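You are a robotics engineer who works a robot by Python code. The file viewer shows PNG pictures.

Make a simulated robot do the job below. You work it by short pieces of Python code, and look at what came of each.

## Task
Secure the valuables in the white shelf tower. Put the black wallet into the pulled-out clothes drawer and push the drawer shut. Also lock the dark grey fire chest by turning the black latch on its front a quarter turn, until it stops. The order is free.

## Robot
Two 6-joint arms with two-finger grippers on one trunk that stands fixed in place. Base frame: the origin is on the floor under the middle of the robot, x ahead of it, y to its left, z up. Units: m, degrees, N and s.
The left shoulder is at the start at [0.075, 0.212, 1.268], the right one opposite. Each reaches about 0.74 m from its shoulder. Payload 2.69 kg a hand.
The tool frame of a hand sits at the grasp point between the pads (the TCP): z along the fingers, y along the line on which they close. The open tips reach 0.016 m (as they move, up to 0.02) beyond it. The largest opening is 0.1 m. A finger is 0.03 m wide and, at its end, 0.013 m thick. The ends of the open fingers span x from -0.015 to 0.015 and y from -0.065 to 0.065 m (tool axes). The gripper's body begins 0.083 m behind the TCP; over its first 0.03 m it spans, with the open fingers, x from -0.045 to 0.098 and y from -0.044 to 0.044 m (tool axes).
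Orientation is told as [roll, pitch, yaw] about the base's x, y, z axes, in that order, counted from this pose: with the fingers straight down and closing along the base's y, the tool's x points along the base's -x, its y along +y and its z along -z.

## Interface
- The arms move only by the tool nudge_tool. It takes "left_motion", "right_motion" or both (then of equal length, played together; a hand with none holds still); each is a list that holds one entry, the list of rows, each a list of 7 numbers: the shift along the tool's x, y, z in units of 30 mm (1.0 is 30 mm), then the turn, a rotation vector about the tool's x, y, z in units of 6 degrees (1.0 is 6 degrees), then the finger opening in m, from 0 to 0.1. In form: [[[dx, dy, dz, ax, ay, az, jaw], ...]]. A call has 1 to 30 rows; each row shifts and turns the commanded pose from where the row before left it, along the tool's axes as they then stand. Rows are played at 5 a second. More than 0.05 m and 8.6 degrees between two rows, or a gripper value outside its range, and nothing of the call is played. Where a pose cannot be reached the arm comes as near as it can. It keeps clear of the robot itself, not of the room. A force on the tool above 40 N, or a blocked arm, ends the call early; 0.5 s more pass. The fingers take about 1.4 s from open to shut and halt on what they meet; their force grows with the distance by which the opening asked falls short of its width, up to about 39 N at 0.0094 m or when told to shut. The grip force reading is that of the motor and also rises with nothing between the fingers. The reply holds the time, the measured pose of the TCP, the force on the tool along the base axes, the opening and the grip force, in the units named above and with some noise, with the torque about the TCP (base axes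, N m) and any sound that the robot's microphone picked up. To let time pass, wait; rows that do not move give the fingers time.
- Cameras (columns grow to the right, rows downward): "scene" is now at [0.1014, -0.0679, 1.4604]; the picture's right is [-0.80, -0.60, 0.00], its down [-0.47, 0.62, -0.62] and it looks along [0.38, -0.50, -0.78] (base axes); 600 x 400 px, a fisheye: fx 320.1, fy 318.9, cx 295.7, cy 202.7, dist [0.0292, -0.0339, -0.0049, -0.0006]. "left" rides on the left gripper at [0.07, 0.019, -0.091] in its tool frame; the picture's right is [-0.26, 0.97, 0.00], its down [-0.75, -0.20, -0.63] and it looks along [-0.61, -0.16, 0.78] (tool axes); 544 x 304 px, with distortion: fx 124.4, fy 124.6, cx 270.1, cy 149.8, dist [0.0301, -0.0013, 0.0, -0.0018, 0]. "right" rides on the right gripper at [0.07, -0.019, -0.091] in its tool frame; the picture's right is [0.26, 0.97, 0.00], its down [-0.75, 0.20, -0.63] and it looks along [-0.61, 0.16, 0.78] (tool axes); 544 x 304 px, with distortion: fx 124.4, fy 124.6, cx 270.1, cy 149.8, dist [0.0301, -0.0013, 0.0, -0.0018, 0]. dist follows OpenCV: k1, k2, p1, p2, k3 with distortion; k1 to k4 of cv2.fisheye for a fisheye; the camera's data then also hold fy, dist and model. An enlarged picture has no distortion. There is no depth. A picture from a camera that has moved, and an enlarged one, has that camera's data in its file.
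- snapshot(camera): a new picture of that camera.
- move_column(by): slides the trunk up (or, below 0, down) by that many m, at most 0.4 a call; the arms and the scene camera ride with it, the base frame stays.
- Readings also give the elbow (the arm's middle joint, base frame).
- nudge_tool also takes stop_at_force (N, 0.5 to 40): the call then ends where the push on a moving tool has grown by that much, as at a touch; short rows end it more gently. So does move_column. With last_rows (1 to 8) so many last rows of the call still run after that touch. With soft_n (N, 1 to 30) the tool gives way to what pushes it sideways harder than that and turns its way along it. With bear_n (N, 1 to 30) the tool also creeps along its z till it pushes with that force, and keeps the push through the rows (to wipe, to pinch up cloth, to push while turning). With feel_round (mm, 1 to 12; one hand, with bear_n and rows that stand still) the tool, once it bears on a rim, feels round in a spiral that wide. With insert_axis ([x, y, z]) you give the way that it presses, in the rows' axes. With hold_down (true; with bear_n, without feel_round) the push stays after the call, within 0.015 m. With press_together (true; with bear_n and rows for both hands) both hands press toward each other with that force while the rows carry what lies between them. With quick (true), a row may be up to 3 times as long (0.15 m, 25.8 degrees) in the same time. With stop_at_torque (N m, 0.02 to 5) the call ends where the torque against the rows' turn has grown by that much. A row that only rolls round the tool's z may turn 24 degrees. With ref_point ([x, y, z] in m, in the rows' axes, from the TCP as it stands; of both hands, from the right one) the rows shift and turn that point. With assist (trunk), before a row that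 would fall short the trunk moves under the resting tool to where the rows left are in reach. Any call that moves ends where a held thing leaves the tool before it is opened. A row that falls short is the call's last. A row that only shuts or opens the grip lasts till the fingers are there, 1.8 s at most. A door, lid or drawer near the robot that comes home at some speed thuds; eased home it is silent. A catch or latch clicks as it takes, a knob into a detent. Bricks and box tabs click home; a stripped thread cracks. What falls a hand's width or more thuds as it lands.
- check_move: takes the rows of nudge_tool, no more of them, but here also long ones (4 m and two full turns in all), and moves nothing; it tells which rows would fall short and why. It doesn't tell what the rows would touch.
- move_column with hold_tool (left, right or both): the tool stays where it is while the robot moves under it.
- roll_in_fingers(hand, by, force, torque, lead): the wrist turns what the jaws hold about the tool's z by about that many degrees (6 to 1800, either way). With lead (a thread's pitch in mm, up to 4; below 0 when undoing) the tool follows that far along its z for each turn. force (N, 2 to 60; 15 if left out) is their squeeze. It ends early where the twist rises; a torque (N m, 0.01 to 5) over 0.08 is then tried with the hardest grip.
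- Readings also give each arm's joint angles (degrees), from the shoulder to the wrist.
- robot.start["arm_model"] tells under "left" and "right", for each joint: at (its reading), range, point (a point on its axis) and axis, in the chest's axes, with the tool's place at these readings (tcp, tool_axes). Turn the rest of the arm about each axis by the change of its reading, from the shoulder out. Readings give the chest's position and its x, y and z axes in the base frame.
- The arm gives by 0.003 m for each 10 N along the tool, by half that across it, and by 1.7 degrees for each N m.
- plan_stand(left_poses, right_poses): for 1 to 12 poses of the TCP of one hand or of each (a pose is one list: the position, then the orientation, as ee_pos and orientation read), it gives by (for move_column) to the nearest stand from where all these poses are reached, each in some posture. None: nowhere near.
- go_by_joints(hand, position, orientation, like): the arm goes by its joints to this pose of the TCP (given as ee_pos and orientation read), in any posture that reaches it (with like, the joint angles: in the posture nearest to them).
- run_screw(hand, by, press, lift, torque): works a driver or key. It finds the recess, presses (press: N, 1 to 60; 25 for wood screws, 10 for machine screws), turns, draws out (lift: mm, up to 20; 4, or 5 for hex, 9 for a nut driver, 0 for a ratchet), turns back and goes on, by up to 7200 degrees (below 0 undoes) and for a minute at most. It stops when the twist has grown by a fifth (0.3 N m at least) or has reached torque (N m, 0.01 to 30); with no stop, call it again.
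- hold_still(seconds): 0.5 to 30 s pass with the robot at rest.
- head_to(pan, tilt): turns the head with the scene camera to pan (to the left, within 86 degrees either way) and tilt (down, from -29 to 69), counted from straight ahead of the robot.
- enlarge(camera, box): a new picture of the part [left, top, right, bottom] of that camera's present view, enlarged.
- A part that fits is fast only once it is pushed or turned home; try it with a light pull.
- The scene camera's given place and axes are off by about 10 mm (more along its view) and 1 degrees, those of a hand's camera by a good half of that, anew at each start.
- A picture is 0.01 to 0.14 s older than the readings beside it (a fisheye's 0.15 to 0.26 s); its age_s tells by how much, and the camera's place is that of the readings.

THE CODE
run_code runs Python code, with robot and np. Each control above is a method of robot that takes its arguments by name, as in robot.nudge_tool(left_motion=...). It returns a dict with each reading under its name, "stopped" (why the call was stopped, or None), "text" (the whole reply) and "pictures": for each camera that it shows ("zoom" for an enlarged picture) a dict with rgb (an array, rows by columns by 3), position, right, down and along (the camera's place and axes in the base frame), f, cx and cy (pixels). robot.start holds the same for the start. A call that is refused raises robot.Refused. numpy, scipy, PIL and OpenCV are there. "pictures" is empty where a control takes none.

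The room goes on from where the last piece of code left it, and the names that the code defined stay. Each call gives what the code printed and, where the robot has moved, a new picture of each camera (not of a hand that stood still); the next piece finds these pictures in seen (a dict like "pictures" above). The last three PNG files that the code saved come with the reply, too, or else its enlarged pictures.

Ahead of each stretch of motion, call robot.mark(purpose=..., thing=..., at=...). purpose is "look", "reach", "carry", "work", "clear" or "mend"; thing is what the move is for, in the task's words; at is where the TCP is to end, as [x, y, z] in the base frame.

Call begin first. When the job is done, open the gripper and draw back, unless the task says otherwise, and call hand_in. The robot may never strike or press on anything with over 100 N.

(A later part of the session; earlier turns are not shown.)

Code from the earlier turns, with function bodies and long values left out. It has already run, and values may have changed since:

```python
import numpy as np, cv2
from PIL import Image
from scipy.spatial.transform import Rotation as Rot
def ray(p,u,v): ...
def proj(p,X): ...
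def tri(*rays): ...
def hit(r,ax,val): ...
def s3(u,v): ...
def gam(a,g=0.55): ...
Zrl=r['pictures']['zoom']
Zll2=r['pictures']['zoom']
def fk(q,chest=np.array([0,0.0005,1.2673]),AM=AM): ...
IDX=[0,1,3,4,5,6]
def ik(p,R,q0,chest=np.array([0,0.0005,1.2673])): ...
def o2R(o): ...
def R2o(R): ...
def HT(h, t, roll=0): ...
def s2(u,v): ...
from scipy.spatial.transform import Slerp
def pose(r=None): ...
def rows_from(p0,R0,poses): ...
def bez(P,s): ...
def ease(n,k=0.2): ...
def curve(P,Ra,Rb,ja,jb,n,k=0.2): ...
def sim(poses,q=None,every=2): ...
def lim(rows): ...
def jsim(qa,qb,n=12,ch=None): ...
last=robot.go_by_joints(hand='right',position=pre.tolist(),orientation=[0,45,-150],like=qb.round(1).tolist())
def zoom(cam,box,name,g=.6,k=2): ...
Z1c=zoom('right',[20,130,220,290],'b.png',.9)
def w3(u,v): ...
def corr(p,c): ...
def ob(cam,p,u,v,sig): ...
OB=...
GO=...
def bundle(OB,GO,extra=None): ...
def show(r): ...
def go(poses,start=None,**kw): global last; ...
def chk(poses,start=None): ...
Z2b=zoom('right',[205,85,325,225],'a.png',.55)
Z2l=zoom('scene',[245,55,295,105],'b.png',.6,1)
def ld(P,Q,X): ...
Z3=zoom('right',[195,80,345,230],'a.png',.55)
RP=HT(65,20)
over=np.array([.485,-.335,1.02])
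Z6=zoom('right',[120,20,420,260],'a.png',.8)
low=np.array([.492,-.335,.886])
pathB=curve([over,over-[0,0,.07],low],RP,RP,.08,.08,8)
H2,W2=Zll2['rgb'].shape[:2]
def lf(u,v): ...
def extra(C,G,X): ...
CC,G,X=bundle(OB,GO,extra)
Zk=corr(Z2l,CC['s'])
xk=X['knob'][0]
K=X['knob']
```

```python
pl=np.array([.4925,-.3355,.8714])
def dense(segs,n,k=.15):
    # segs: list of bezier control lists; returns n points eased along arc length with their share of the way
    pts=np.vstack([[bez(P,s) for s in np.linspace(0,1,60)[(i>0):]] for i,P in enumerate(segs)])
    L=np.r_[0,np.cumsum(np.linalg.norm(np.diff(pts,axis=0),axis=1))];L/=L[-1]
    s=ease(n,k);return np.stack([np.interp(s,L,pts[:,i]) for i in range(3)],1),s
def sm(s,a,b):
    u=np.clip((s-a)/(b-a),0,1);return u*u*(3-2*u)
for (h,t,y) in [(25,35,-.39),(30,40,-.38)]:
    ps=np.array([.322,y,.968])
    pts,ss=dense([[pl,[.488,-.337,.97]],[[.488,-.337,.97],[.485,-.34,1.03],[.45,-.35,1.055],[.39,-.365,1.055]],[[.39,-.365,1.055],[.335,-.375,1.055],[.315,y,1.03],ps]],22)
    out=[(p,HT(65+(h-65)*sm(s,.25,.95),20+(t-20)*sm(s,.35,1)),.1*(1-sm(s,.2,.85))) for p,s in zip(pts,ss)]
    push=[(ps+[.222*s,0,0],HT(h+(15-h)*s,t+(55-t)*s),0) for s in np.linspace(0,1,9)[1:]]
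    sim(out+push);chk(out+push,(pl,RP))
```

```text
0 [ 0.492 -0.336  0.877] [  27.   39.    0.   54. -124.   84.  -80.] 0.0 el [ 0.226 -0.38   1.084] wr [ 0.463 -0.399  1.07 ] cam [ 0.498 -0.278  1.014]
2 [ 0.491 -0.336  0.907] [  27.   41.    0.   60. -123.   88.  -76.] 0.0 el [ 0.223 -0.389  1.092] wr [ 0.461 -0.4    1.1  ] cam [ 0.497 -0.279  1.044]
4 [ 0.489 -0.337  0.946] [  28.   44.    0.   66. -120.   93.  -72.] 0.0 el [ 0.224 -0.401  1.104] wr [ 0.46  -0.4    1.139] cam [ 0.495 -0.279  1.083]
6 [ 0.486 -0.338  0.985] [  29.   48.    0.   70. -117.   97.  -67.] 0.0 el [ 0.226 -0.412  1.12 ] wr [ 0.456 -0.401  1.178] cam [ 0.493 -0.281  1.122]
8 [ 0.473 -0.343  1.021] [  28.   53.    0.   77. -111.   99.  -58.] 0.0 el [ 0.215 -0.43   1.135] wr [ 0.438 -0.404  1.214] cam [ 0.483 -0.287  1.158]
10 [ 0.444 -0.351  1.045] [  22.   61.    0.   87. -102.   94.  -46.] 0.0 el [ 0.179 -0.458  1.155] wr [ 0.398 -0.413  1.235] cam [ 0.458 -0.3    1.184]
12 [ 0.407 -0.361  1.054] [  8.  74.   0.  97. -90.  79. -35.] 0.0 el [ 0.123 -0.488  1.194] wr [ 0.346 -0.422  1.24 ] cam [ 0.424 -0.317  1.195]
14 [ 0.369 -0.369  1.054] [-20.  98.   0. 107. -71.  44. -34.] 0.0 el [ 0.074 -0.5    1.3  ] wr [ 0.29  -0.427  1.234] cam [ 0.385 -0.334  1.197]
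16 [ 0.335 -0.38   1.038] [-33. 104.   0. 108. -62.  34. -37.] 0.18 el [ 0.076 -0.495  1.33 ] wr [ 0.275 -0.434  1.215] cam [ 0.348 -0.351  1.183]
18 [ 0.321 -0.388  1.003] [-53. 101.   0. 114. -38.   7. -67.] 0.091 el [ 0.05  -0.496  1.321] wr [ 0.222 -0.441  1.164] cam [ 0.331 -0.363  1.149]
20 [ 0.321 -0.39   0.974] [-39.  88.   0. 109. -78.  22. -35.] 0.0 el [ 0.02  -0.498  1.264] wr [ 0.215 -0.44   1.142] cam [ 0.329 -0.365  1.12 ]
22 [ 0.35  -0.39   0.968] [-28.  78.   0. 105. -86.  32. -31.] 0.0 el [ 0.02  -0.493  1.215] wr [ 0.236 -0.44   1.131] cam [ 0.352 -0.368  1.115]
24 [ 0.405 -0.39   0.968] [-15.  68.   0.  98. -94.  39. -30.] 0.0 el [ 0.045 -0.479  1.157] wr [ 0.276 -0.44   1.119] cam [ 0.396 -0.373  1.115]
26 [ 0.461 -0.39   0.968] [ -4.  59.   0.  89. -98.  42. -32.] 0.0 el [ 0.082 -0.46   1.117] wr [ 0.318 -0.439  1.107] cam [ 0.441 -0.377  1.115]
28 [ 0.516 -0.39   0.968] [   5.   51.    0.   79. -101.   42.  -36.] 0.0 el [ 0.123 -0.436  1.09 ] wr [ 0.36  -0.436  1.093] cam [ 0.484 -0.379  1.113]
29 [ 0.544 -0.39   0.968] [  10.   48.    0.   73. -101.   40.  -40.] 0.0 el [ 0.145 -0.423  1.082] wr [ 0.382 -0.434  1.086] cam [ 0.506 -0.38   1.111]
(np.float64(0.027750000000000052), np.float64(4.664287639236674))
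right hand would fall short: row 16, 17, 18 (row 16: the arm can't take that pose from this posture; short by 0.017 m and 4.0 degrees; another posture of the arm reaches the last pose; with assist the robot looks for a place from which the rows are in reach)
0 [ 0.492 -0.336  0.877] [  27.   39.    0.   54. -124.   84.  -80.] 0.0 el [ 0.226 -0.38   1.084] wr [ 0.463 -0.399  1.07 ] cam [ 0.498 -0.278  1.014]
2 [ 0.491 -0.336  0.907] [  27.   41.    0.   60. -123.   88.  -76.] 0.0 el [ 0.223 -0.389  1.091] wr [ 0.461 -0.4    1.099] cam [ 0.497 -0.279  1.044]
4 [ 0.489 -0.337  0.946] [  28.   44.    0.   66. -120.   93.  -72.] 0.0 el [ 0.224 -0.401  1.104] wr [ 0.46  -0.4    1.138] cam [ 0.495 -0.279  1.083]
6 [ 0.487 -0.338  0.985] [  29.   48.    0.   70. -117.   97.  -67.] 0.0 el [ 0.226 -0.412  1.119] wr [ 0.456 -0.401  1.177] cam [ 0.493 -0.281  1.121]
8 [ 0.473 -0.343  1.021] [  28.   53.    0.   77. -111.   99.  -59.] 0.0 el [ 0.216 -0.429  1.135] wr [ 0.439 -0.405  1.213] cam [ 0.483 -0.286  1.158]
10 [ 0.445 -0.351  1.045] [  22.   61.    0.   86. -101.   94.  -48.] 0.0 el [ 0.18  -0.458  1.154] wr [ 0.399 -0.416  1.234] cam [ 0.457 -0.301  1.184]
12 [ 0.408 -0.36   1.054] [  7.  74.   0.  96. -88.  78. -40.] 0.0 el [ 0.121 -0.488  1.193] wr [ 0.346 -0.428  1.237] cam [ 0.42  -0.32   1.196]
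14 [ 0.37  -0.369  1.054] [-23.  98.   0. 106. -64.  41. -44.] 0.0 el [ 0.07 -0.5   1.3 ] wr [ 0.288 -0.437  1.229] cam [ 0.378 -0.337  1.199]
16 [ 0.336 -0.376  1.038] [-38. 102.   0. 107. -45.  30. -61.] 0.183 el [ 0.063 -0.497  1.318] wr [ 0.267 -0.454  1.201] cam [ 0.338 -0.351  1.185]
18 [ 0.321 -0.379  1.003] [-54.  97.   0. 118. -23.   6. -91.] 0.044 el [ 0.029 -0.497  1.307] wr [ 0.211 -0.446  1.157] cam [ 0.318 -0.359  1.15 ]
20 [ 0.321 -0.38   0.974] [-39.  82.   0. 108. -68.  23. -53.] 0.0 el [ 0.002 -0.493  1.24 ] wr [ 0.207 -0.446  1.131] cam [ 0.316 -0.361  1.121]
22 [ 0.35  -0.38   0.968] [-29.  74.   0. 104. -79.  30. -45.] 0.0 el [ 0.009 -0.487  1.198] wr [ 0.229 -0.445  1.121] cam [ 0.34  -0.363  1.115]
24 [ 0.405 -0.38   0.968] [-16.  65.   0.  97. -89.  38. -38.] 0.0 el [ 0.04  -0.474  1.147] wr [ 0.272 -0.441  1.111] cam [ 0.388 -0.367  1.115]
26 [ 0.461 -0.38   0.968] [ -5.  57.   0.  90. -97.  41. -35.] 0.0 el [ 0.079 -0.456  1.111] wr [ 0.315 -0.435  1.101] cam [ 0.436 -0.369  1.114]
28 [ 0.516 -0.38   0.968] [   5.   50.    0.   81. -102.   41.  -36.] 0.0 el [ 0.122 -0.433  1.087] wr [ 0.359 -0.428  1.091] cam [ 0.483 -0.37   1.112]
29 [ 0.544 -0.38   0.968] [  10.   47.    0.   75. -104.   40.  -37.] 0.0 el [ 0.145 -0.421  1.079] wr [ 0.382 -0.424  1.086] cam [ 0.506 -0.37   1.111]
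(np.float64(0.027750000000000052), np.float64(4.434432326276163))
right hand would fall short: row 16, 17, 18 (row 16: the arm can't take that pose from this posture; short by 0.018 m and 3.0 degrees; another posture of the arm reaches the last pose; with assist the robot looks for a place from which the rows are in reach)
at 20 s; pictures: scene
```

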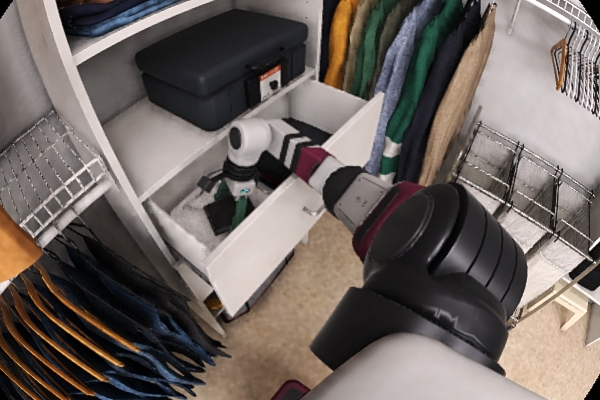

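```python
def outpath(h,t,y,ym,zt=1.045,n=22):
    ps=np.array([.326,y,.968])
    pts,ss=dense([[pl,[.488,-.337,.97]],[[.488,-.337,.97],[.485,-.338,1.025],[.45,-.34,zt],[.39,(ym-.34)/2,zt]],[[.39,(ym-.34)/2,zt],[.335,ym,zt],[.320,y,1.025],ps]],n)
    return [(p,HT(65+(h-65)*sm(s,.2,.9),20+(t-20)*sm(s,.35,1)),.1*(1-sm(s,.2,.85))) for p,s in zip(pts,ss)],ps
for (h,t,y,ym) in [(0,20,-.39,-.36),(0,25,-.38,-.35)]:
    out,ps=outpath(h,t,y,ym)
    push=[(ps+[.218*s,0,0],HT(h+(0-h)*s,t+(55-t)*s),0) for s in np.linspace(0,1,9)[1:]]
    sim(out+push);chk(out+push,(pl,RP))
```

```text
0 [ 0.492 -0.336  0.877] [  27.   39.    0.   54. -124.   84.  -80.] 0.0 el [ 0.226 -0.38   1.084] wr [ 0.463 -0.399  1.07 ] cam [ 0.498 -0.278  1.014]
2 [ 0.491 -0.336  0.906] [  27.   41.    0.   60. -123.   88.  -76.] 0.0 el [ 0.223 -0.389  1.091] wr [ 0.461 -0.4    1.098] cam [ 0.497 -0.279  1.042]
4 [ 0.489 -0.337  0.943] [  28.   44.    0.   65. -120.   93.  -72.] 0.0 el [ 0.224 -0.4    1.103] wr [ 0.46  -0.4    1.136] cam [ 0.495 -0.279  1.08 ]
6 [ 0.487 -0.337  0.981] [  29.   47.    0.   71. -117.   96.  -64.] 0.0 el [ 0.223 -0.412  1.117] wr [ 0.454 -0.399  1.173] cam [ 0.496 -0.28   1.118]
8 [ 0.474 -0.339  1.015] [  27.   53.    0.   81. -113.   97.  -48.] 0.0 el [ 0.209 -0.43   1.13 ] wr [ 0.431 -0.394  1.208] cam [ 0.492 -0.284  1.152]
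10 [ 0.444 -0.342  1.037] [  21.   60.    0.   94. -108.   94.  -27.] 0.0 el [ 0.178 -0.455  1.147] wr [ 0.389 -0.387  1.23 ] cam [ 0.474 -0.293  1.174]
12 [ 0.407 -0.347  1.044] [  12.   69.    0.  106. -104.   87.   -6.] 0.0 el [ 0.139 -0.48   1.176] wr [ 0.344 -0.377  1.237] cam [ 0.448 -0.307  1.181]
14 [ 0.37  -0.355  1.044] [   1.   81.    0.  115. -102.   75.   13.] 0.0 el [ 0.102 -0.497  1.224] wr [ 0.302 -0.37   1.237] cam [ 0.42  -0.325  1.181]
16 [ 0.339 -0.371  1.032] [ -14.   96.    0.  120. -100.   58.   27.] 0.0 el [ 0.08  -0.501  1.292] wr [ 0.269 -0.374  1.225] cam [ 0.392 -0.349  1.169]
18 [ 0.325 -0.386  1.001] [ -20.   94.    0.  119. -105.   53.   29.] 0.0 el [ 0.068 -0.502  1.282] wr [ 0.255 -0.386  1.194] cam [ 0.38  -0.367  1.138]
20 [ 0.325 -0.39   0.974] [ -18.   83.    0.  116. -111.   59.   25.] 0.0 el [ 0.055 -0.5    1.233] wr [ 0.255 -0.39   1.166] cam [ 0.38  -0.371  1.11 ]
22 [ 0.353 -0.39   0.968] [ -13.   77.    0.  113. -116.   60.   22.] 0.0 el [ 0.059 -0.494  1.199] wr [ 0.269 -0.39   1.155] cam [ 0.397 -0.371  1.109]
24 [ 0.408 -0.39   0.968] [  -6.   68.    0.  108. -122.   59.   17.] 0.0 el [ 0.076 -0.48   1.156] wr [ 0.296 -0.39   1.14 ] cam [ 0.43  -0.371  1.114]
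26 [ 0.462 -0.39   0.968] [  -0.   59.    0.  101. -128.   54.   11.] 0.0 el [ 0.098 -0.461  1.12 ] wr [ 0.325 -0.39   1.121] cam [ 0.462 -0.371  1.115]
28 [ 0.517 -0.39   0.968] [   6.   51.    0.   91. -131.   46.    4.] 0.0 el [ 0.124 -0.437  1.092] wr [ 0.358 -0.39   1.098] cam [ 0.494 -0.371  1.114]
29 [ 0.544 -0.39   0.968] [   9.   48.    0.   85. -132.   40.   -1.] 0.0 el [ 0.14  -0.424  1.081] wr [ 0.376 -0.39   1.086] cam [ 0.51  -0.371  1.111]
(np.float64(0.027250000000000052), np.float64(7.05468613520407))
every row is in reach
0 [ 0.492 -0.336  0.877] [  27.   39.    0.   54. -124.   84.  -80.] 0.0 el [ 0.226 -0.38   1.084] wr [ 0.463 -0.399  1.07 ] cam [ 0.498 -0.278  1.014]
2 [ 0.491 -0.336  0.905] [  27.   41.    0.   60. -123.   88.  -76.] 0.0 el [ 0.223 -0.389  1.091] wr [ 0.461 -0.4    1.098] cam [ 0.497 -0.279  1.042]
4 [ 0.489 -0.337  0.943] [  28.   44.    0.   65. -120.   92.  -72.] 0.0 el [ 0.224 -0.4    1.103] wr [ 0.46  -0.4    1.135] cam [ 0.495 -0.279  1.08 ]
6 [ 0.487 -0.337  0.98 ] [  29.   47.    0.   71. -117.   96.  -64.] 0.0 el [ 0.223 -0.411  1.116] wr [ 0.454 -0.399  1.173] cam [ 0.496 -0.28   1.117]
8 [ 0.474 -0.338  1.015] [  27.   52.    0.   81. -113.   97.  -48.] 0.0 el [ 0.209 -0.43   1.129] wr [ 0.431 -0.394  1.207] cam [ 0.492 -0.284  1.152]
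10 [ 0.444 -0.341  1.037] [  20.   60.    0.   94. -108.   93.  -27.] 0.0 el [ 0.177 -0.455  1.146] wr [ 0.389 -0.387  1.228] cam [ 0.473 -0.292  1.174]
12 [ 0.408 -0.344  1.044] [  11.   70.    0.  107. -104.   84.   -6.] 0.0 el [ 0.135 -0.481  1.177] wr [ 0.34  -0.376  1.235] cam [ 0.446 -0.305  1.183]
14 [ 0.371 -0.348  1.044] [  -1.   83.    0.  118. -103.   71.   16.] 0.0 el [ 0.097 -0.499  1.23 ] wr [ 0.293 -0.365  1.233] cam [ 0.413 -0.319  1.183]
16 [ 0.339 -0.361  1.032] [ -17.   99.    0.  123. -104.   51.   33.] 0.0 el [ 0.08  -0.499  1.308] wr [ 0.256 -0.366  1.219] cam [ 0.383 -0.34   1.172]
18 [ 0.325 -0.376  1.001] [ -23.   96.    0.  123. -112.   47.   37.] 0.0 el [ 0.068 -0.501  1.294] wr [ 0.24  -0.376  1.187] cam [ 0.368 -0.357  1.142]
20 [ 0.325 -0.38   0.974] [ -21.   85.    0.  121. -117.   53.   31.] 0.0 el [ 0.05 -0.5   1.24] wr [ 0.239 -0.38   1.159] cam [ 0.368 -0.361  1.115]
22 [ 0.353 -0.38   0.968] [ -16.   77.    0.  117. -121.   56.   27.] 0.0 el [ 0.052 -0.494  1.201] wr [ 0.255 -0.38   1.148] cam [ 0.386 -0.361  1.112]
24 [ 0.408 -0.38   0.968] [  -8.   67.    0.  111. -126.   57.   21.] 0.0 el [ 0.07  -0.478  1.152] wr [ 0.287 -0.38   1.133] cam [ 0.422 -0.361  1.115]
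26 [ 0.462 -0.38   0.968] [  -1.   58.    0.  103. -131.   53.   14.] 0.0 el [ 0.095 -0.457  1.115] wr [ 0.321 -0.38   1.116] cam [ 0.457 -0.361  1.115]
28 [ 0.517 -0.38   0.968] [   6.   50.    0.   93. -134.   47.    6.] 0.0 el [ 0.124 -0.433  1.087] wr [ 0.357 -0.38   1.096] cam [ 0.492 -0.361  1.113]
29 [ 0.544 -0.38   0.968] [   9.   47.    0.   87. -134.   42.    1.] 0.0 el [ 0.141 -0.42   1.077] wr [ 0.376 -0.38   1.086] cam [ 0.51  -0.361  1.111]
(np.float64(0.02725000000000005), np.float64(7.069865375303319))
every row is in reach
at 20 s; pictures: scene
```

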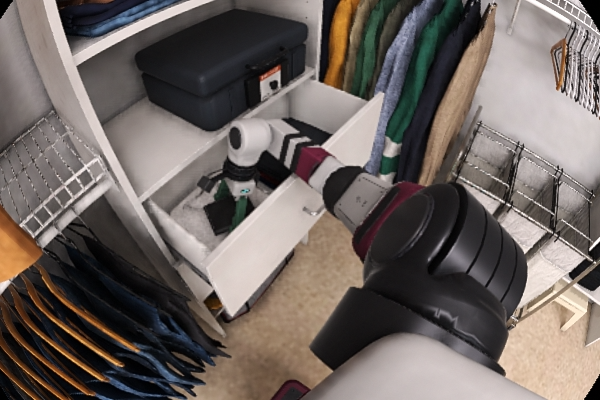

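```python
def smin(q):
    p,R,_=fk(q);J=[]
    for i in IDX:
        d=np.zeros(7);d[i]=.01;pp,RR,_=fk(q+d)
        J.append(np.r_[(pp-p)/.3,Rot.from_matrix(RR@R.T).as_rotvec()]/np.radians(.01))
    J=np.array(J).T;return np.linalg.svd(J)[1][-1]*np.sign(np.linalg.det(J))
def scan(poses,q=None):
    q=np.array(q if q is not None else last['right_joint angles'],float);o=[]
    for p,R,j in poses:
        qn,e=ik(np.array(p),R,q);o.append((smin(qn),qn[1],np.abs(qn-q).max(),e));q=qn
    o=np.array(o);return 'smin %.3f..%.3f j2max %.0f step %.0f err %.3f'%(o[:,0].min(),o[:,0].max(),o[:,1].max(),o[:,2].max(),o[:,3].max())
for (h,t,y,ym) in [(0,20,-.39,-.36),(15,15,-.39,-.36),(15,15,-.36,-.34),(0,12,-.40,-.36),(25,12,-.38,-.35),(0,12,-.43,-.39)]:
    out,ps=outpath(h,t,y,ym,1.04)
    push=[(ps+[.218*s,0,0],HT(h+(0-h)*s,t+(55-t)*s),0) for s in np.linspace(0,1,9)[1:]]
    print(h,t,y,ym,scan(out+push))
```

```text
0 20 -0.39 -0.36 smin 0.098..0.361 j2max 97 step 11 err 0.000
15 15 -0.39 -0.36 smin 0.120..0.359 j2max 92 step 9 err 0.000
15 15 -0.36 -0.34 smin 0.155..0.360 j2max 84 step 9 err 0.000
0 12 -0.4 -0.36 smin 0.145..0.361 j2max 88 step 11 err 0.000
25 12 -0.38 -0.35 smin 0.156..0.358 j2max 85 step 8 err 0.000
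0 12 -0.43 -0.39 smin 0.107..0.359 j2max 95 step 10 err 0.000
at 20 s; pictures: none, as the robot has not moved
```

```python
out,ps=outpath(15,13,-.39,-.35,1.047,20)
print(scan(out),lim(rows_from(pl,RP,out)))
robot.mark(purpose='clear',thing='black wallet',at=[.488,-.337,.97])
go([(pl,RP,.1)]+out[:6],(pl,RP))
Z8=zoom('right',[120,20,420,260],'a.png',.8)
robot.mark(purpose='reach',thing='clothes drawer',at=ps.tolist())
go(out[6:],out[5][:2])
r9=last
Z9=zoom('right',[120,20,420,260],'b.png',.8)
Z9s=zoom('scene',[135,60,395,320],'c.png',.8,1)
```

```text
smin 0.134..0.358 j2max 89 step 10 err 0.000 (np.float64(0.020929420269746972), np.float64(6.015962215002377))
t 23.0 stopped None pos [0.4865, -0.3363, 0.9752] ori [-0.4, 19.9, -116.8] F [0.4, -0.1, -0.3] M [-0.01, 0.0, 0.0] w 0.0961 gf 0.1 q [29.0, 47.1, 0.0, 69.5, -117.4, 96.1, -66.6] chest [0.001, -0.0008, 1.2672]
  > right joints allow a turn about the tool's z of: [230.0, -100.0]
t 26.2 stopped None pos [0.326, -0.3903, 0.9687] ori [0.1, 13.1, -164.8] F [-0.1, 0.0, 0.3] M [-0.02, 0.02, 0.0] w 0.0 gf 36.3 q [-11.3, 77.0, 0.0, 109.3, -105.6, 70.9, 0.4] chest [0.0007, -0.0007, 1.2672]
  > right joints allow a turn about the tool's z of: [170.0, -170.0]
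at 26 s; pictures: scene, right, a.png, b.png, c.png
```

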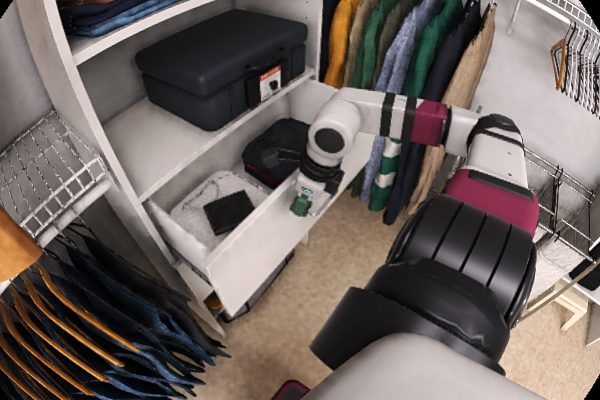

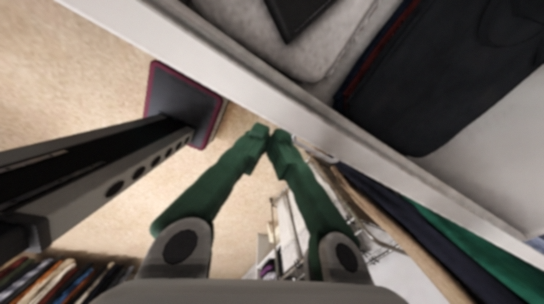

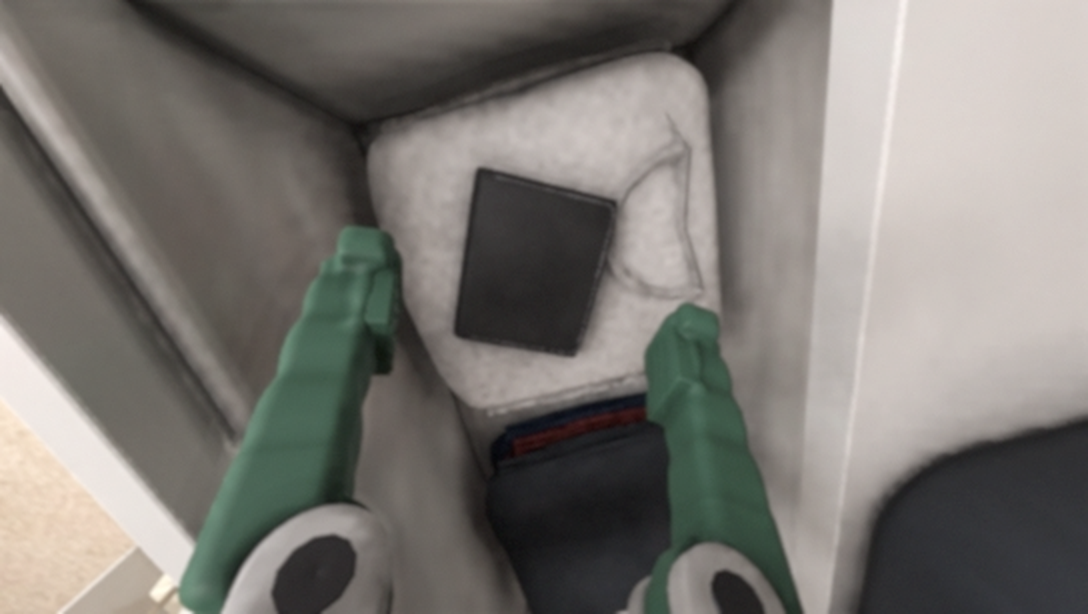

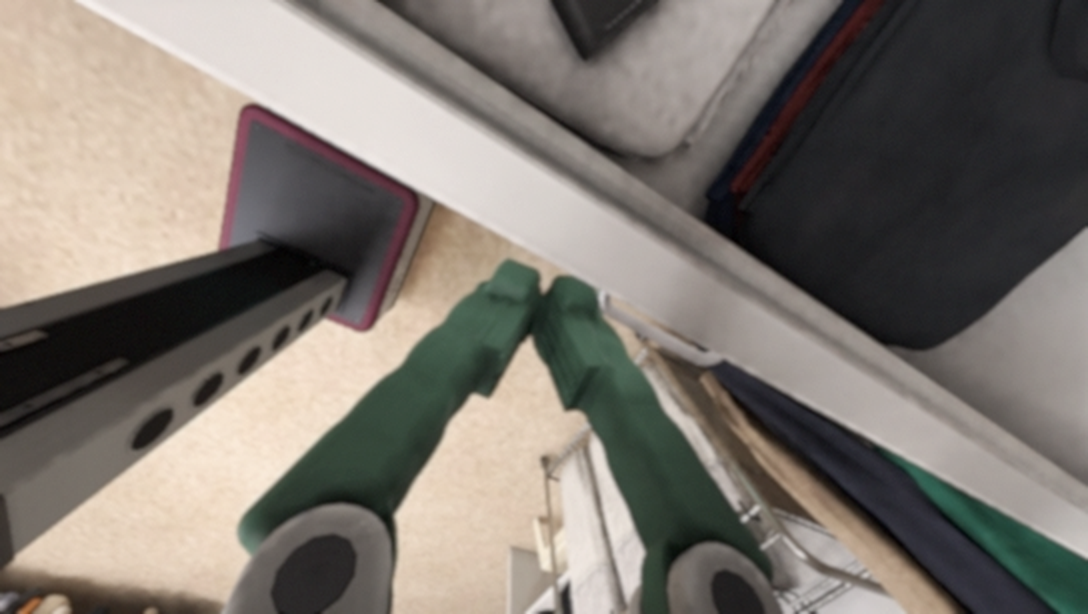

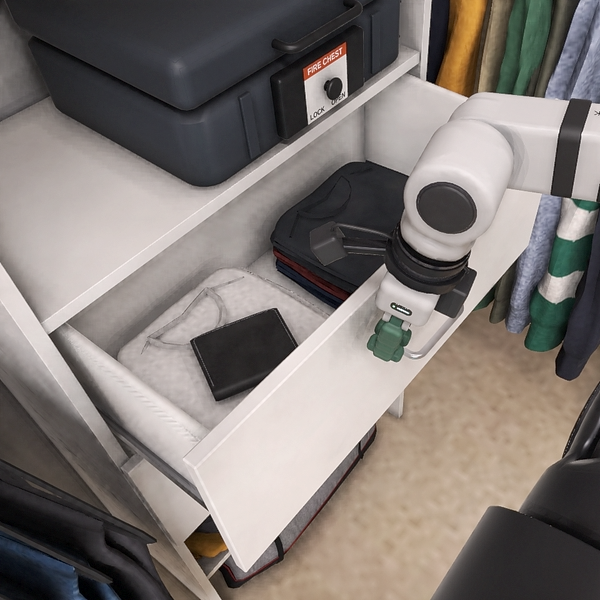

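```python
RS=out[-1][1];cor=np.array([.012,0,.012])
c0=ps+RS@cor
push=[]
for s in ease(18,.3):
    R=HT(15*(1-s),13+42*s);c=c0+[(.542-c0[0])*s,0,0]
    push.append((c-R@cor,R,0))
print(push[-1][0],scan(push))
robot.mark(purpose='work',thing='clothes drawer',at=[.544,float(push[-1][0][1]),float(push[-1][0][2])])
go(push,(ps,RS))
pp,RQ=push[-1][:2]
if last['stopped'] is None:
    go([(pp+[.004*i,0,0],RQ,0) for i in range(1,11)],(pp,RQ),stop_at_force=12)
r10=last
Z10=zoom('right',[60,20,480,260],'b.png',.8)
Z10s=zoom('scene',[115,40,355,280],'c.png',.8,2)
```

```text
[ 0.5253 -0.3863  0.9561] smin 0.207..0.292 j2max 77 step 3 err 0.000
t 30.2 stopped None pos [0.5251, -0.3854, 0.9571] ori [0.1, 54.8, -179.9] F [-2.7, 1.2, 0.1] M [-0.02, 0.04, -0.02] w 0.0 gf 34.3 q [5.3, 47.7, 0.0, 88.2, -132.4, 39.1, 0.1] chest [-0.0005, -0.0013, 1.2667]
  > right joints allow a turn about the tool's z of: [170.0, -170.0]
t 32.1 stopped stopped in row 7 (right hand): the force on the tool changed by as much as was asked; the commanded pose now lies on the row's line, as far along as the tool got pos [0.5366, -0.386, 0.9566] ori [0.1, 54.6, -179.7] F [-9.6, 1.1, 0.9] M [-0.01, -0.04, 0.01] w 0.0 gf 34.9 q [8.2, 46.3, 0.0, 84.7, -131.9, 39.9, -2.6] chest [-0.0018, -0.0005, 1.2664]
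  > right joints allow a turn about the tool's z of: [170.0, -170.0]
  > heard: thud
  > stopped in row 7 (right hand): the force on the tool changed by as much as was asked; the commanded pose now lies on the row's line, as far along as the tool got
at 32 s; pictures: scene, right, left, b.png, c.png
```

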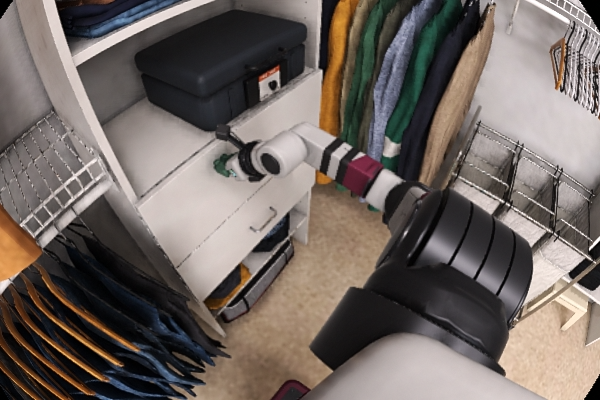

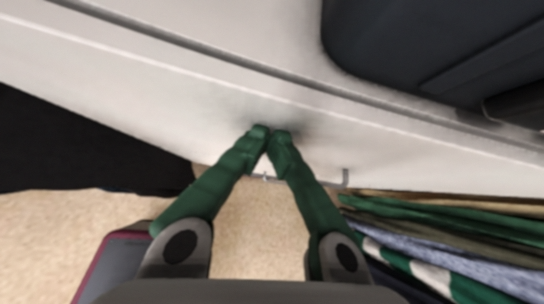

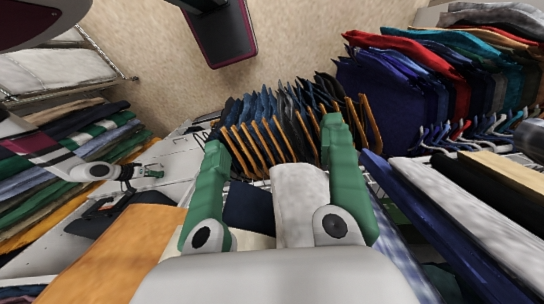

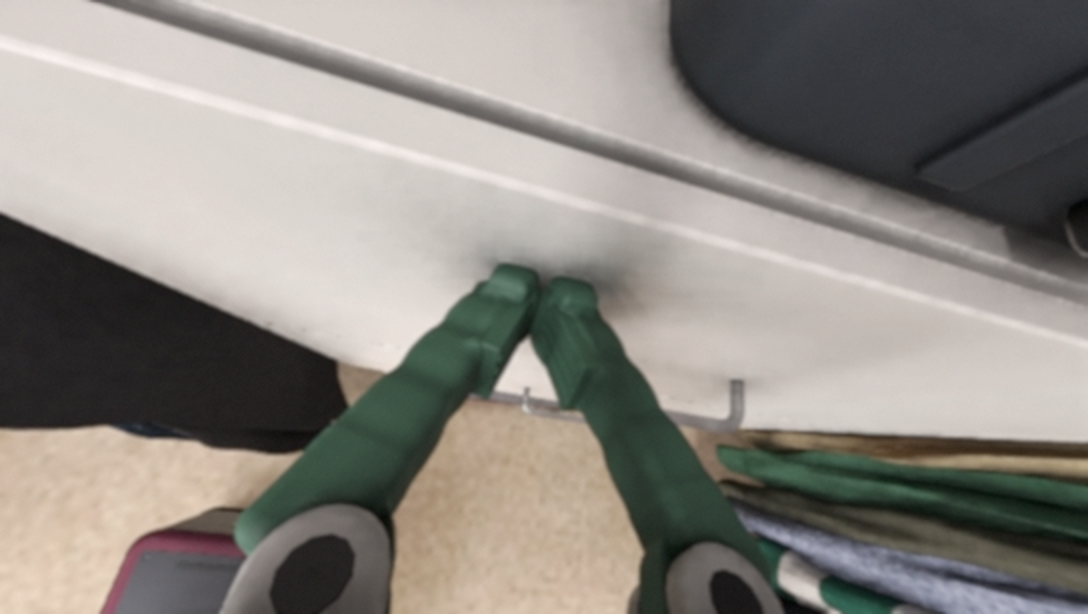

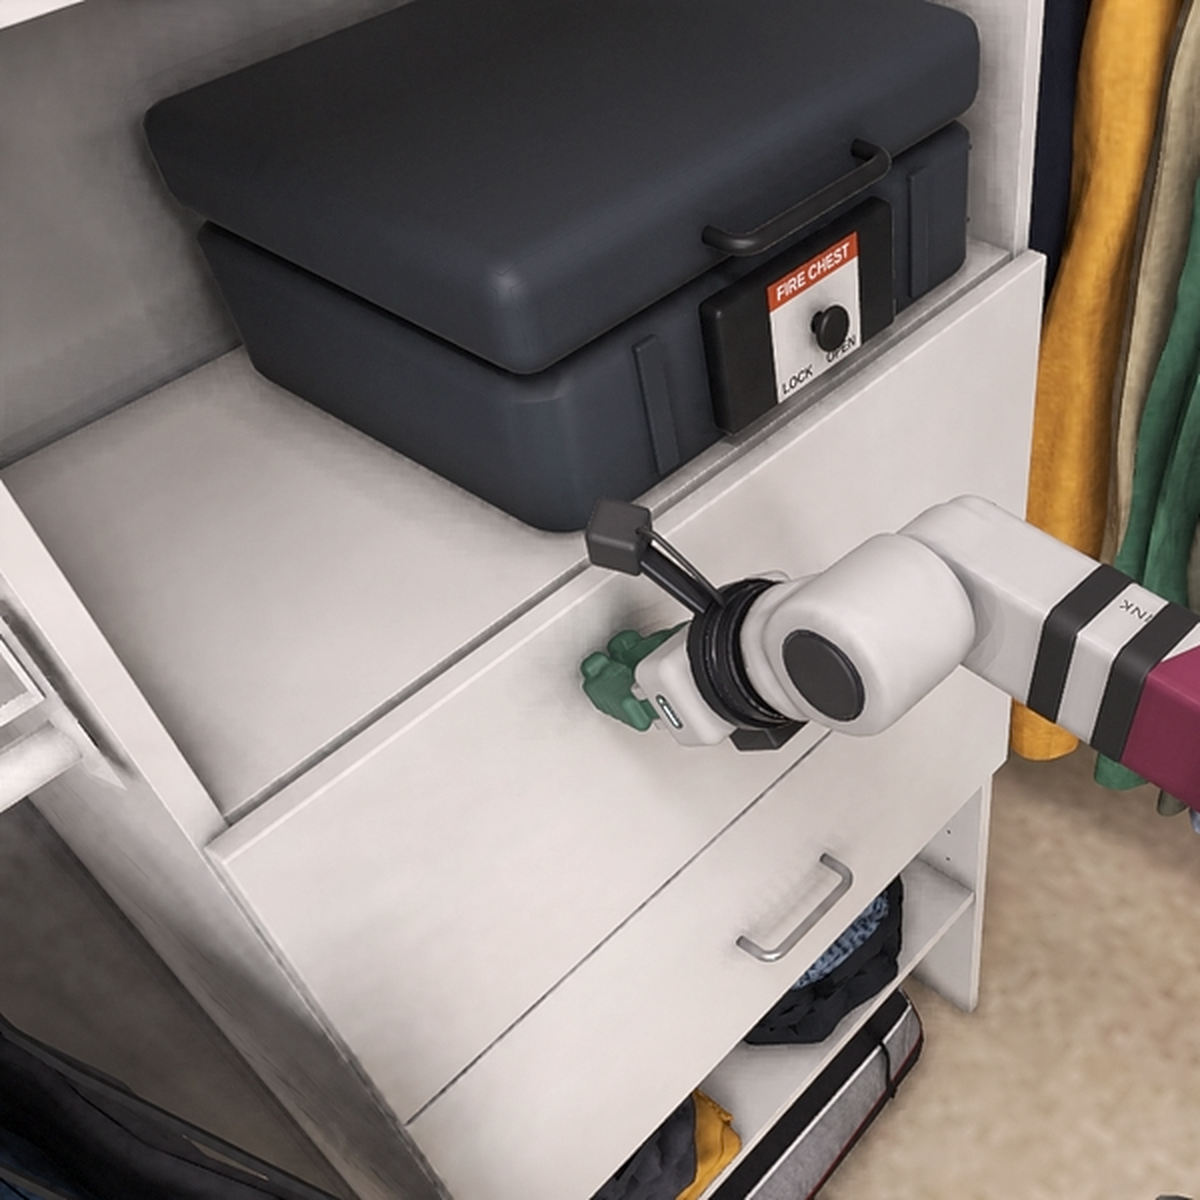

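```python
p,R=pose();st=np.array([p[0]+.002,-.3863,.9561])
Kp=np.array([.505,-.591,1.055])
for roll in (0,45):
    RK=HT(0,90,roll)
    pts,ss=dense([[st,st+[-.06,-.01,.01],[.46,-.58,1.055],Kp]],18)
    sl=Slerp([0,1],Rot.from_matrix([RQ,RK]))
    pth=[(p_,sl(sm(s,.08,1.)).as_matrix(),.055*sm(s,.1,.8)) for p_,s in zip(pts,ss)]
    print(roll,scan(pth));sim(pth)
    tail=[(Kp+[.046,0,0],RK,.055)]+[(Kp+[.046,0,0],HT(0,90,roll+20*i),0) for i in range(1,6)]
    chk(pth+tail,(st,RQ))
```

```text
0 smin 0.089..0.207 j2max 59 step 23 err 0.000
0 [ 0.534 -0.388  0.957] [   7.   47.    0.   86. -132.   39.   -1.] 0.0 el [ 0.129 -0.421  1.075] wr [ 0.366 -0.388  1.075] cam [ 0.5   -0.369  1.101]
2 [ 0.513 -0.403  0.966] [   3.   52.    0.   89. -128.   37.    0.] 0.0 el [ 0.109 -0.438  1.091] wr [ 0.345 -0.403  1.083] cam [ 0.479 -0.384  1.109]
4 [ 0.499 -0.427  0.979] [  -2.   57.    0.   88. -120.   29.   -4.] 0.0 el [ 0.089 -0.454  1.109] wr [ 0.324 -0.427  1.087] cam [ 0.457 -0.408  1.12 ]
6 [ 0.489 -0.455  0.993] [  -6.   59.    0.   85. -103.   19.  -20.] 0.0 el [ 0.071 -0.459  1.116] wr [ 0.306 -0.455  1.084] cam [ 0.434 -0.436  1.13 ]
8 [ 0.483 -0.483  1.007] [ -9.  55.   0.  81. -66.  12. -60.] 0.0 el [ 0.056 -0.449  1.1  ] wr [ 0.29  -0.483  1.076] cam [ 0.413 -0.464  1.136]
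10 [ 0.48  -0.511  1.02 ] [ -10.   52.    0.   81.  -27.   10. -103.] 0.0 el [ 0.052 -0.438  1.087] wr [ 0.28  -0.511  1.065] cam [ 0.395 -0.492  1.14 ]
12 [ 0.481 -0.54   1.034] [  -9.   52.    0.   79.   -1.   14. -128.] 0.0 el [ 0.057 -0.439  1.087] wr [ 0.277 -0.54   1.056] cam [ 0.382 -0.521  1.143]
14 [ 0.486 -0.568  1.047] [  -4.   53.    0.   70.    3.   23. -130.] 0.0 el [ 0.076 -0.441  1.09 ] wr [ 0.281 -0.568  1.053] cam [ 0.379 -0.549  1.148]
16 [ 0.5   -0.589  1.055] [   2.   52.    0.   58.   -3.   31. -125.] 0.0 el [ 0.106 -0.44   1.092] wr [ 0.295 -0.589  1.055] cam [ 0.39  -0.57   1.153]
17 [ 0.505 -0.591  1.055] [   4.   52.    0.   55.   -5.   32. -124.] 0.0 el [ 0.114 -0.439  1.092] wr [ 0.3   -0.591  1.055] cam [ 0.395 -0.572  1.153]
(np.float64(0.04600000000000005), np.float64(20.00000000000001))
every row is in reach
45 smin 0.114..0.207 j2max 58 step 17 err 0.000
0 [ 0.534 -0.388  0.957] [   7.   47.    0.   86. -132.   39.   -1.] 0.0 el [ 0.129 -0.421  1.075] wr [ 0.366 -0.388  1.075] cam [ 0.5   -0.369  1.101]
2 [ 0.513 -0.403  0.966] [   3.   52.    0.   89. -128.   37.    0.] 0.0 el [ 0.109 -0.438  1.091] wr [ 0.345 -0.403  1.083] cam [ 0.479 -0.384  1.109]
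4 [ 0.499 -0.427  0.979] [  -2.   57.    0.   87. -116.   29.   -4.] 0.0 el [ 0.089 -0.453  1.108] wr [ 0.325 -0.432  1.088] cam [ 0.458 -0.418  1.122]
6 [ 0.489 -0.455  0.993] [ -6.  57.   0.  82. -91.  20. -22.] 0.0 el [ 0.071 -0.456  1.11 ] wr [ 0.306 -0.464  1.085] cam [ 0.436 -0.459  1.131]
8 [ 0.483 -0.483  1.007] [ -9.  54.   0.  79. -57.  16. -51.] 0.0 el [ 0.058 -0.447  1.098] wr [ 0.291 -0.495  1.076] cam [ 0.414 -0.504  1.136]
10 [ 0.48  -0.511  1.02 ] [ -9.  52.   0.  78. -26.  16. -74.] 0.0 el [ 0.055 -0.441  1.09 ] wr [ 0.281 -0.523  1.065] cam [ 0.396 -0.548  1.137]
12 [ 0.481 -0.54   1.034] [ -8.  52.   0.  75.  -5.  19. -86.] 0.0 el [ 0.061 -0.44   1.089] wr [ 0.277 -0.547  1.056] cam [ 0.383 -0.588  1.135]
14 [ 0.486 -0.568  1.047] [ -4.  53.   0.  68.   1.  25. -86.] 0.0 el [ 0.078 -0.442  1.09 ] wr [ 0.281 -0.571  1.053] cam [ 0.379 -0.622  1.135]
16 [ 0.5   -0.589  1.055] [  2.  52.   0.  57.  -3.  31. -80.] 0.0 el [ 0.106 -0.44   1.092] wr [ 0.295 -0.589  1.055] cam [ 0.39  -0.645  1.138]
17 [ 0.505 -0.591  1.055] [  4.  52.   0.  55.  -5.  32. -79.] 0.0 el [ 0.114 -0.439  1.092] wr [ 0.3   -0.591  1.055] cam [ 0.395 -0.647  1.138]
(np.float64(0.04600000000000004), np.float64(20.00000000000001))
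every row is in reach
at 32 s; pictures: scene
```

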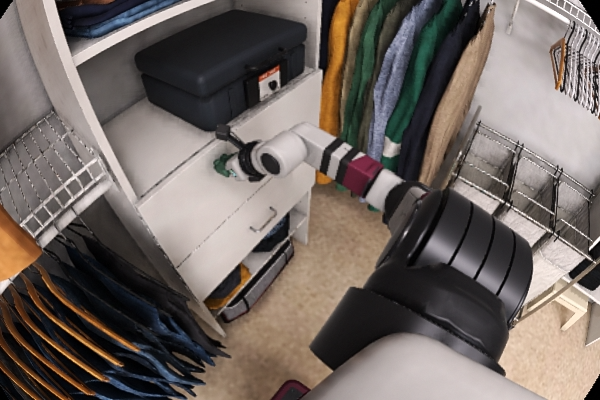

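```python
def rect(Z,c,x,cy=-.591,cz=1.055,half=.05,n=600):
    Zc=corr(Z,c);u=np.linspace(half,-half,n);Y,Zz=np.meshgrid(cy+u,cz+u)
    uv=proj(Zc,np.stack([np.full(Y.size,x),Y.ravel(),Zz.ravel()],1)).reshape(n,n,2).astype(np.float32)
    im=cv2.remap(Z['img'] if 'img' in Z else gam(Z['rgb'],.6),uv[...,0],uv[...,1],cv2.INTER_CUBIC)
    cv2.circle(im,(n//2,n//2),int(.014/half*n/2),(0,255,0),1);cv2.drawMarker(im,(n//2,n//2),(0,255,0),0,10,1)
    return im
Zk2=zoom('scene',[257,70,287,100],'b.png',.45,1)
Image.fromarray(np.hstack([rect(Z2l,CC['s'],.558),rect(Zll2,CC['l'],.558)])).save('a.png')
```

```text
at 32 s; pictures: b.png, a.png
```

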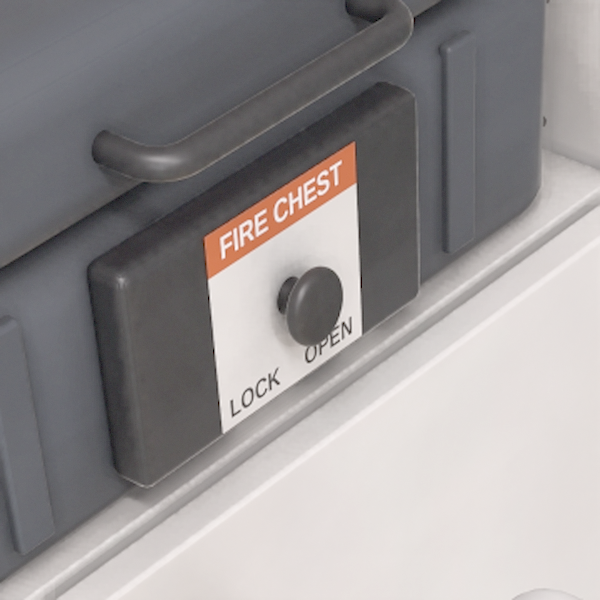

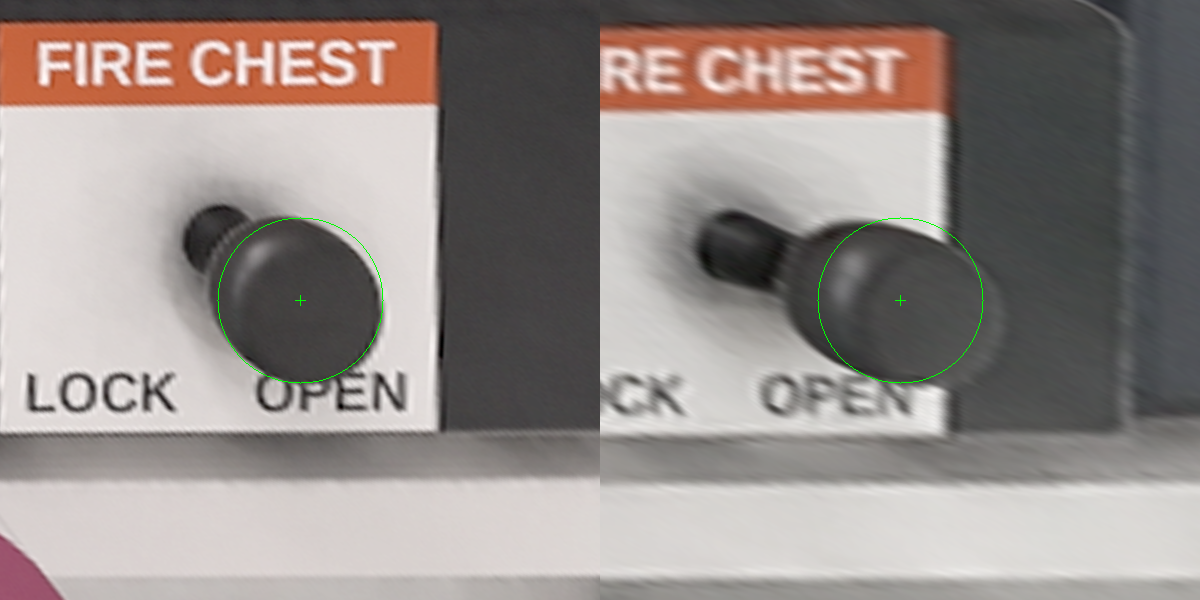

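```python
RK=HT(0,90,50);Kp=np.array([.510,-.591,1.055])
pts,ss=dense([[st,st+[-.06,-.01,.01],[.46,-.58,1.055],Kp]],18)
sl=Slerp([0,1],Rot.from_matrix([RQ,RK]))
pth=[(p_,sl(sm(s,.08,1.)).as_matrix(),.05*sm(s,.1,.8)) for p_,s in zip(pts,ss)]
print(lim(rows_from(st,RQ,pth)))
robot.mark(purpose='reach',thing='black latch',at=[.551,-.591,1.055])
go(pth,(st,RQ))
r11=last
Z11=zoom('right',[200,50,340,180],'a.png',.7)
Z11s=zoom('scene',[245,55,325,135],'c.png',.7,1)
```

```text
(np.float64(0.015995030700264104), np.float64(6.122608818508322))
t 36.1 stopped None pos [0.5144, -0.5896, 1.0553] ori [-90.0, 40.1, 89.9] F [-0.4, 0.2, -0.8] M [-0.03, 0.0, 0.01] w 0.0494 gf 0.0 q [6.0, 51.6, 0.0, 52.9, -6.4, 32.4, -73.3] chest [0.0002, 0.0002, 1.2683]
  > right joints allow a turn about the tool's z of: [240.0, -100.0]
at 36 s; pictures: scene, right, left, a.png, c.png
```

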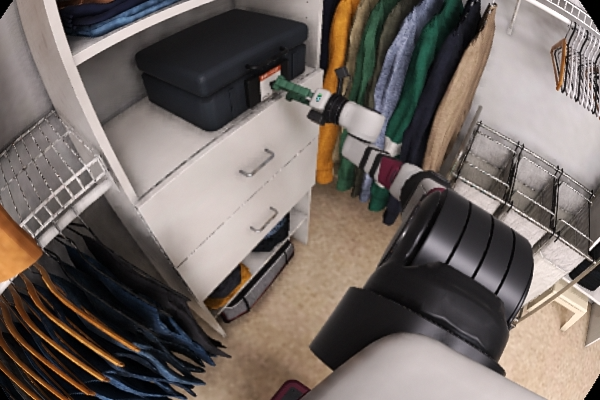

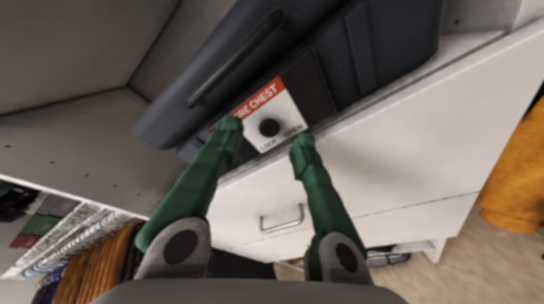

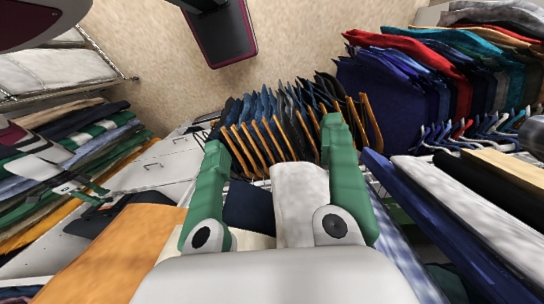

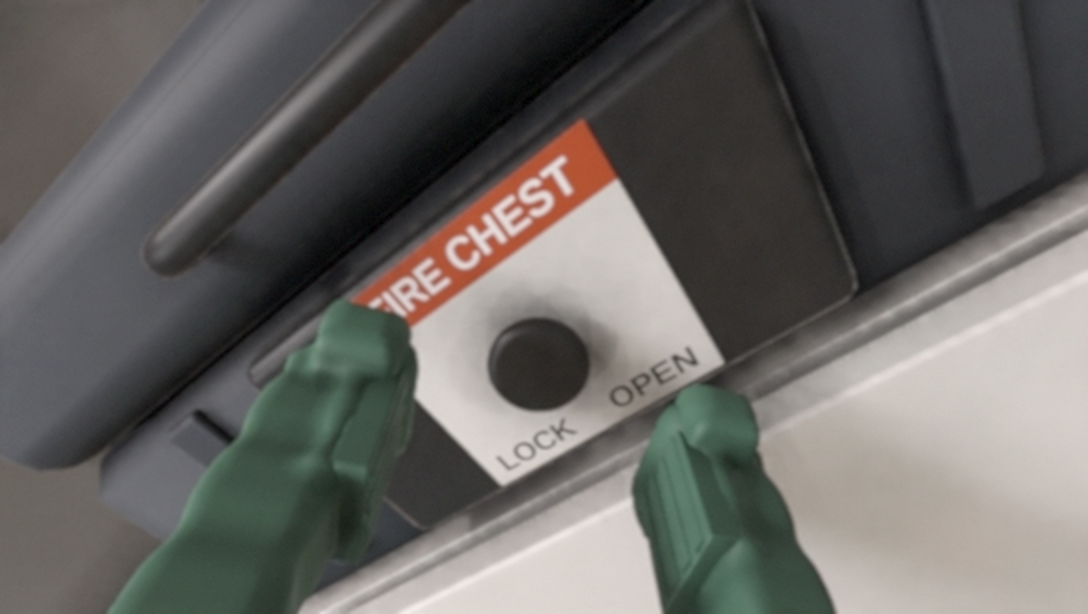

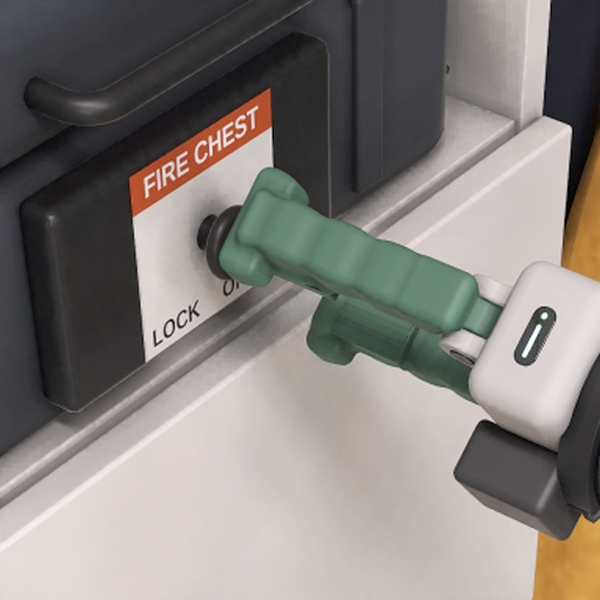

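```python
OB['labTR'].append(ob('r',Z11,583,119,.002));OB['labBR'].append(ob('r',Z11,725,362,.002));OB['labBL'].append(ob('r',Z11,501,486,.002));OB['knob'].append(ob('r',Z11,538.5,364,.002))
CC,G,X=bundle(OB,GO,extra)
for k in CC:print(k,CC[k][:3],np.degrees(CC[k][3:]))
for k in ('labTL','labTR','labBL','labBR','knob','shelfLt','shelfRt'):print(k,X[k])
p,R=pose();print(p,R2o(R),Rot.from_matrix(RK.T@R).as_rotvec(degrees=True))
print('knob in tool',R.T@(X['knob']-p))
Zc=corr(Z11,CC['r'])
print([hit(ray(Zc,*a),0,X['knob'][0]) for a in [(538.5,364),(488,364),(589,364),(538,317),(538,411)]])
Image.fromarray(np.hstack([rect(Z11,CC['r'],X['knob'][0]),rect(Z2l,CC['s'],X['knob'][0])])).save('a.png')
```

```text
cost 20.40315842296374 250
s [-0.0042 -0.0061  0.0053] [-0.2884  0.533  -0.0643]
r [ 0.002  -0.0017  0.0027] [-0.1458  0.0339  0.2392]
l [-0.0009  0.0008 -0.0037] [-0.2158 -0.742  -0.4364]
labTL [ 0.569  -0.5521  1.0914]
labTR [ 0.5689 -0.6277  1.0914]
labBL [ 0.5686 -0.5518  1.0215]
labBR [ 0.569  -0.6279  1.0207]
knob [ 0.5577 -0.5901  1.0546]
shelfLt [ 0.5775 -0.1835  1.0045]
shelfRt [ 0.5776 -0.797   1.0051]
[ 0.5144 -0.5896  1.0553] [-90.   40.1  89.9] [-0.0643  0.0765 -0.1   ]
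knob in tool [-0.0001  0.0008  0.0433]
[array([ 0.5577, -0.5901,  1.0546]), array([ 0.5577, -0.5798,  1.0619]), array([ 0.5577, -0.6004,  1.0474]), array([ 0.5577, -0.5973,  1.0649]), array([ 0.5577, -0.5818,  1.0433])]
at 36 s; pictures: a.png
```

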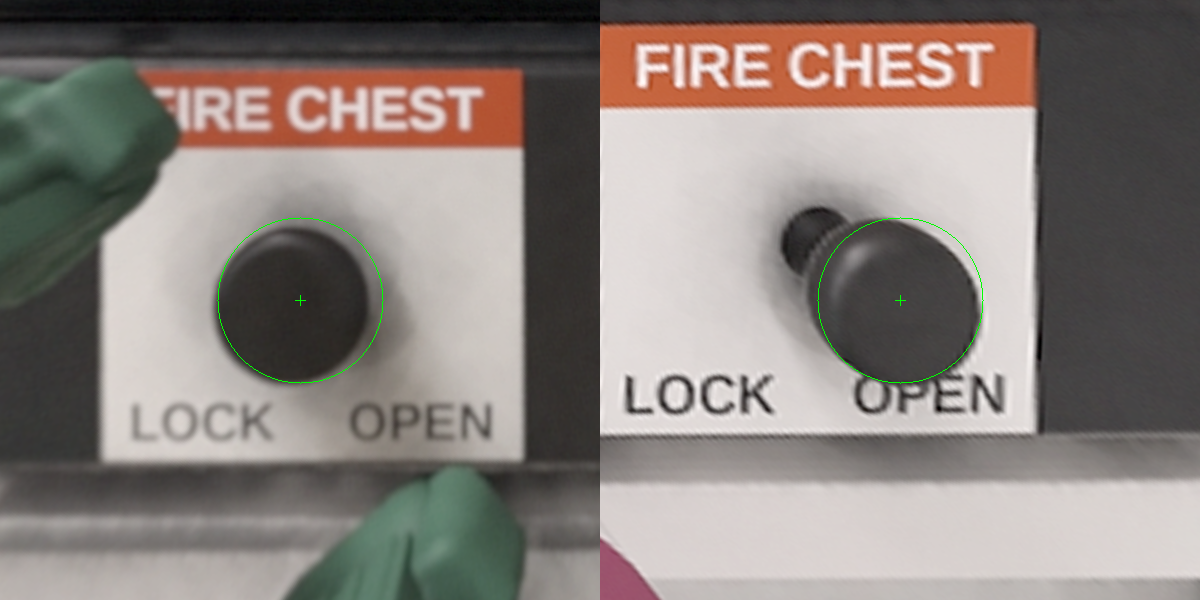

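```python
s0=p.copy();kg=np.array([.551,-.5899,1.0545])
L=[s0+(np.array([.542,kg[1],kg[2]])-s0)*i/6 for i in range(1,7)]+[np.array([x,kg[1],kg[2]]) for x in (.545,.547,.549,.551)]
go([(x,RK,j) for x,j in zip(L,[.046,.042]+[.04]*8)],(s0,RK),stop_at_force=3)
Z12=zoom('right',[210,80,330,190],'a.png',.7)
Z12s=zoom('scene',[245,55,305,115],'c.png',.7,1)
```

```text
t 38.6 stopped None pos [0.55, -0.5911, 1.0551] ori [-90.3, 40.1, 89.8] F [-1.8, 0.5, 0.0] M [-0.03, 0.05, -0.02] w 0.0399 gf 0.0 q [17.5, 48.7, 0.0, 37.9, -14.6, 38.3, -70.9] chest [-0.0007, 0.0007, 1.2674]
  > right joints allow a turn about the tool's z of: [240.0, -100.0]
at 39 s; pictures: scene, right, a.png, c.png
```

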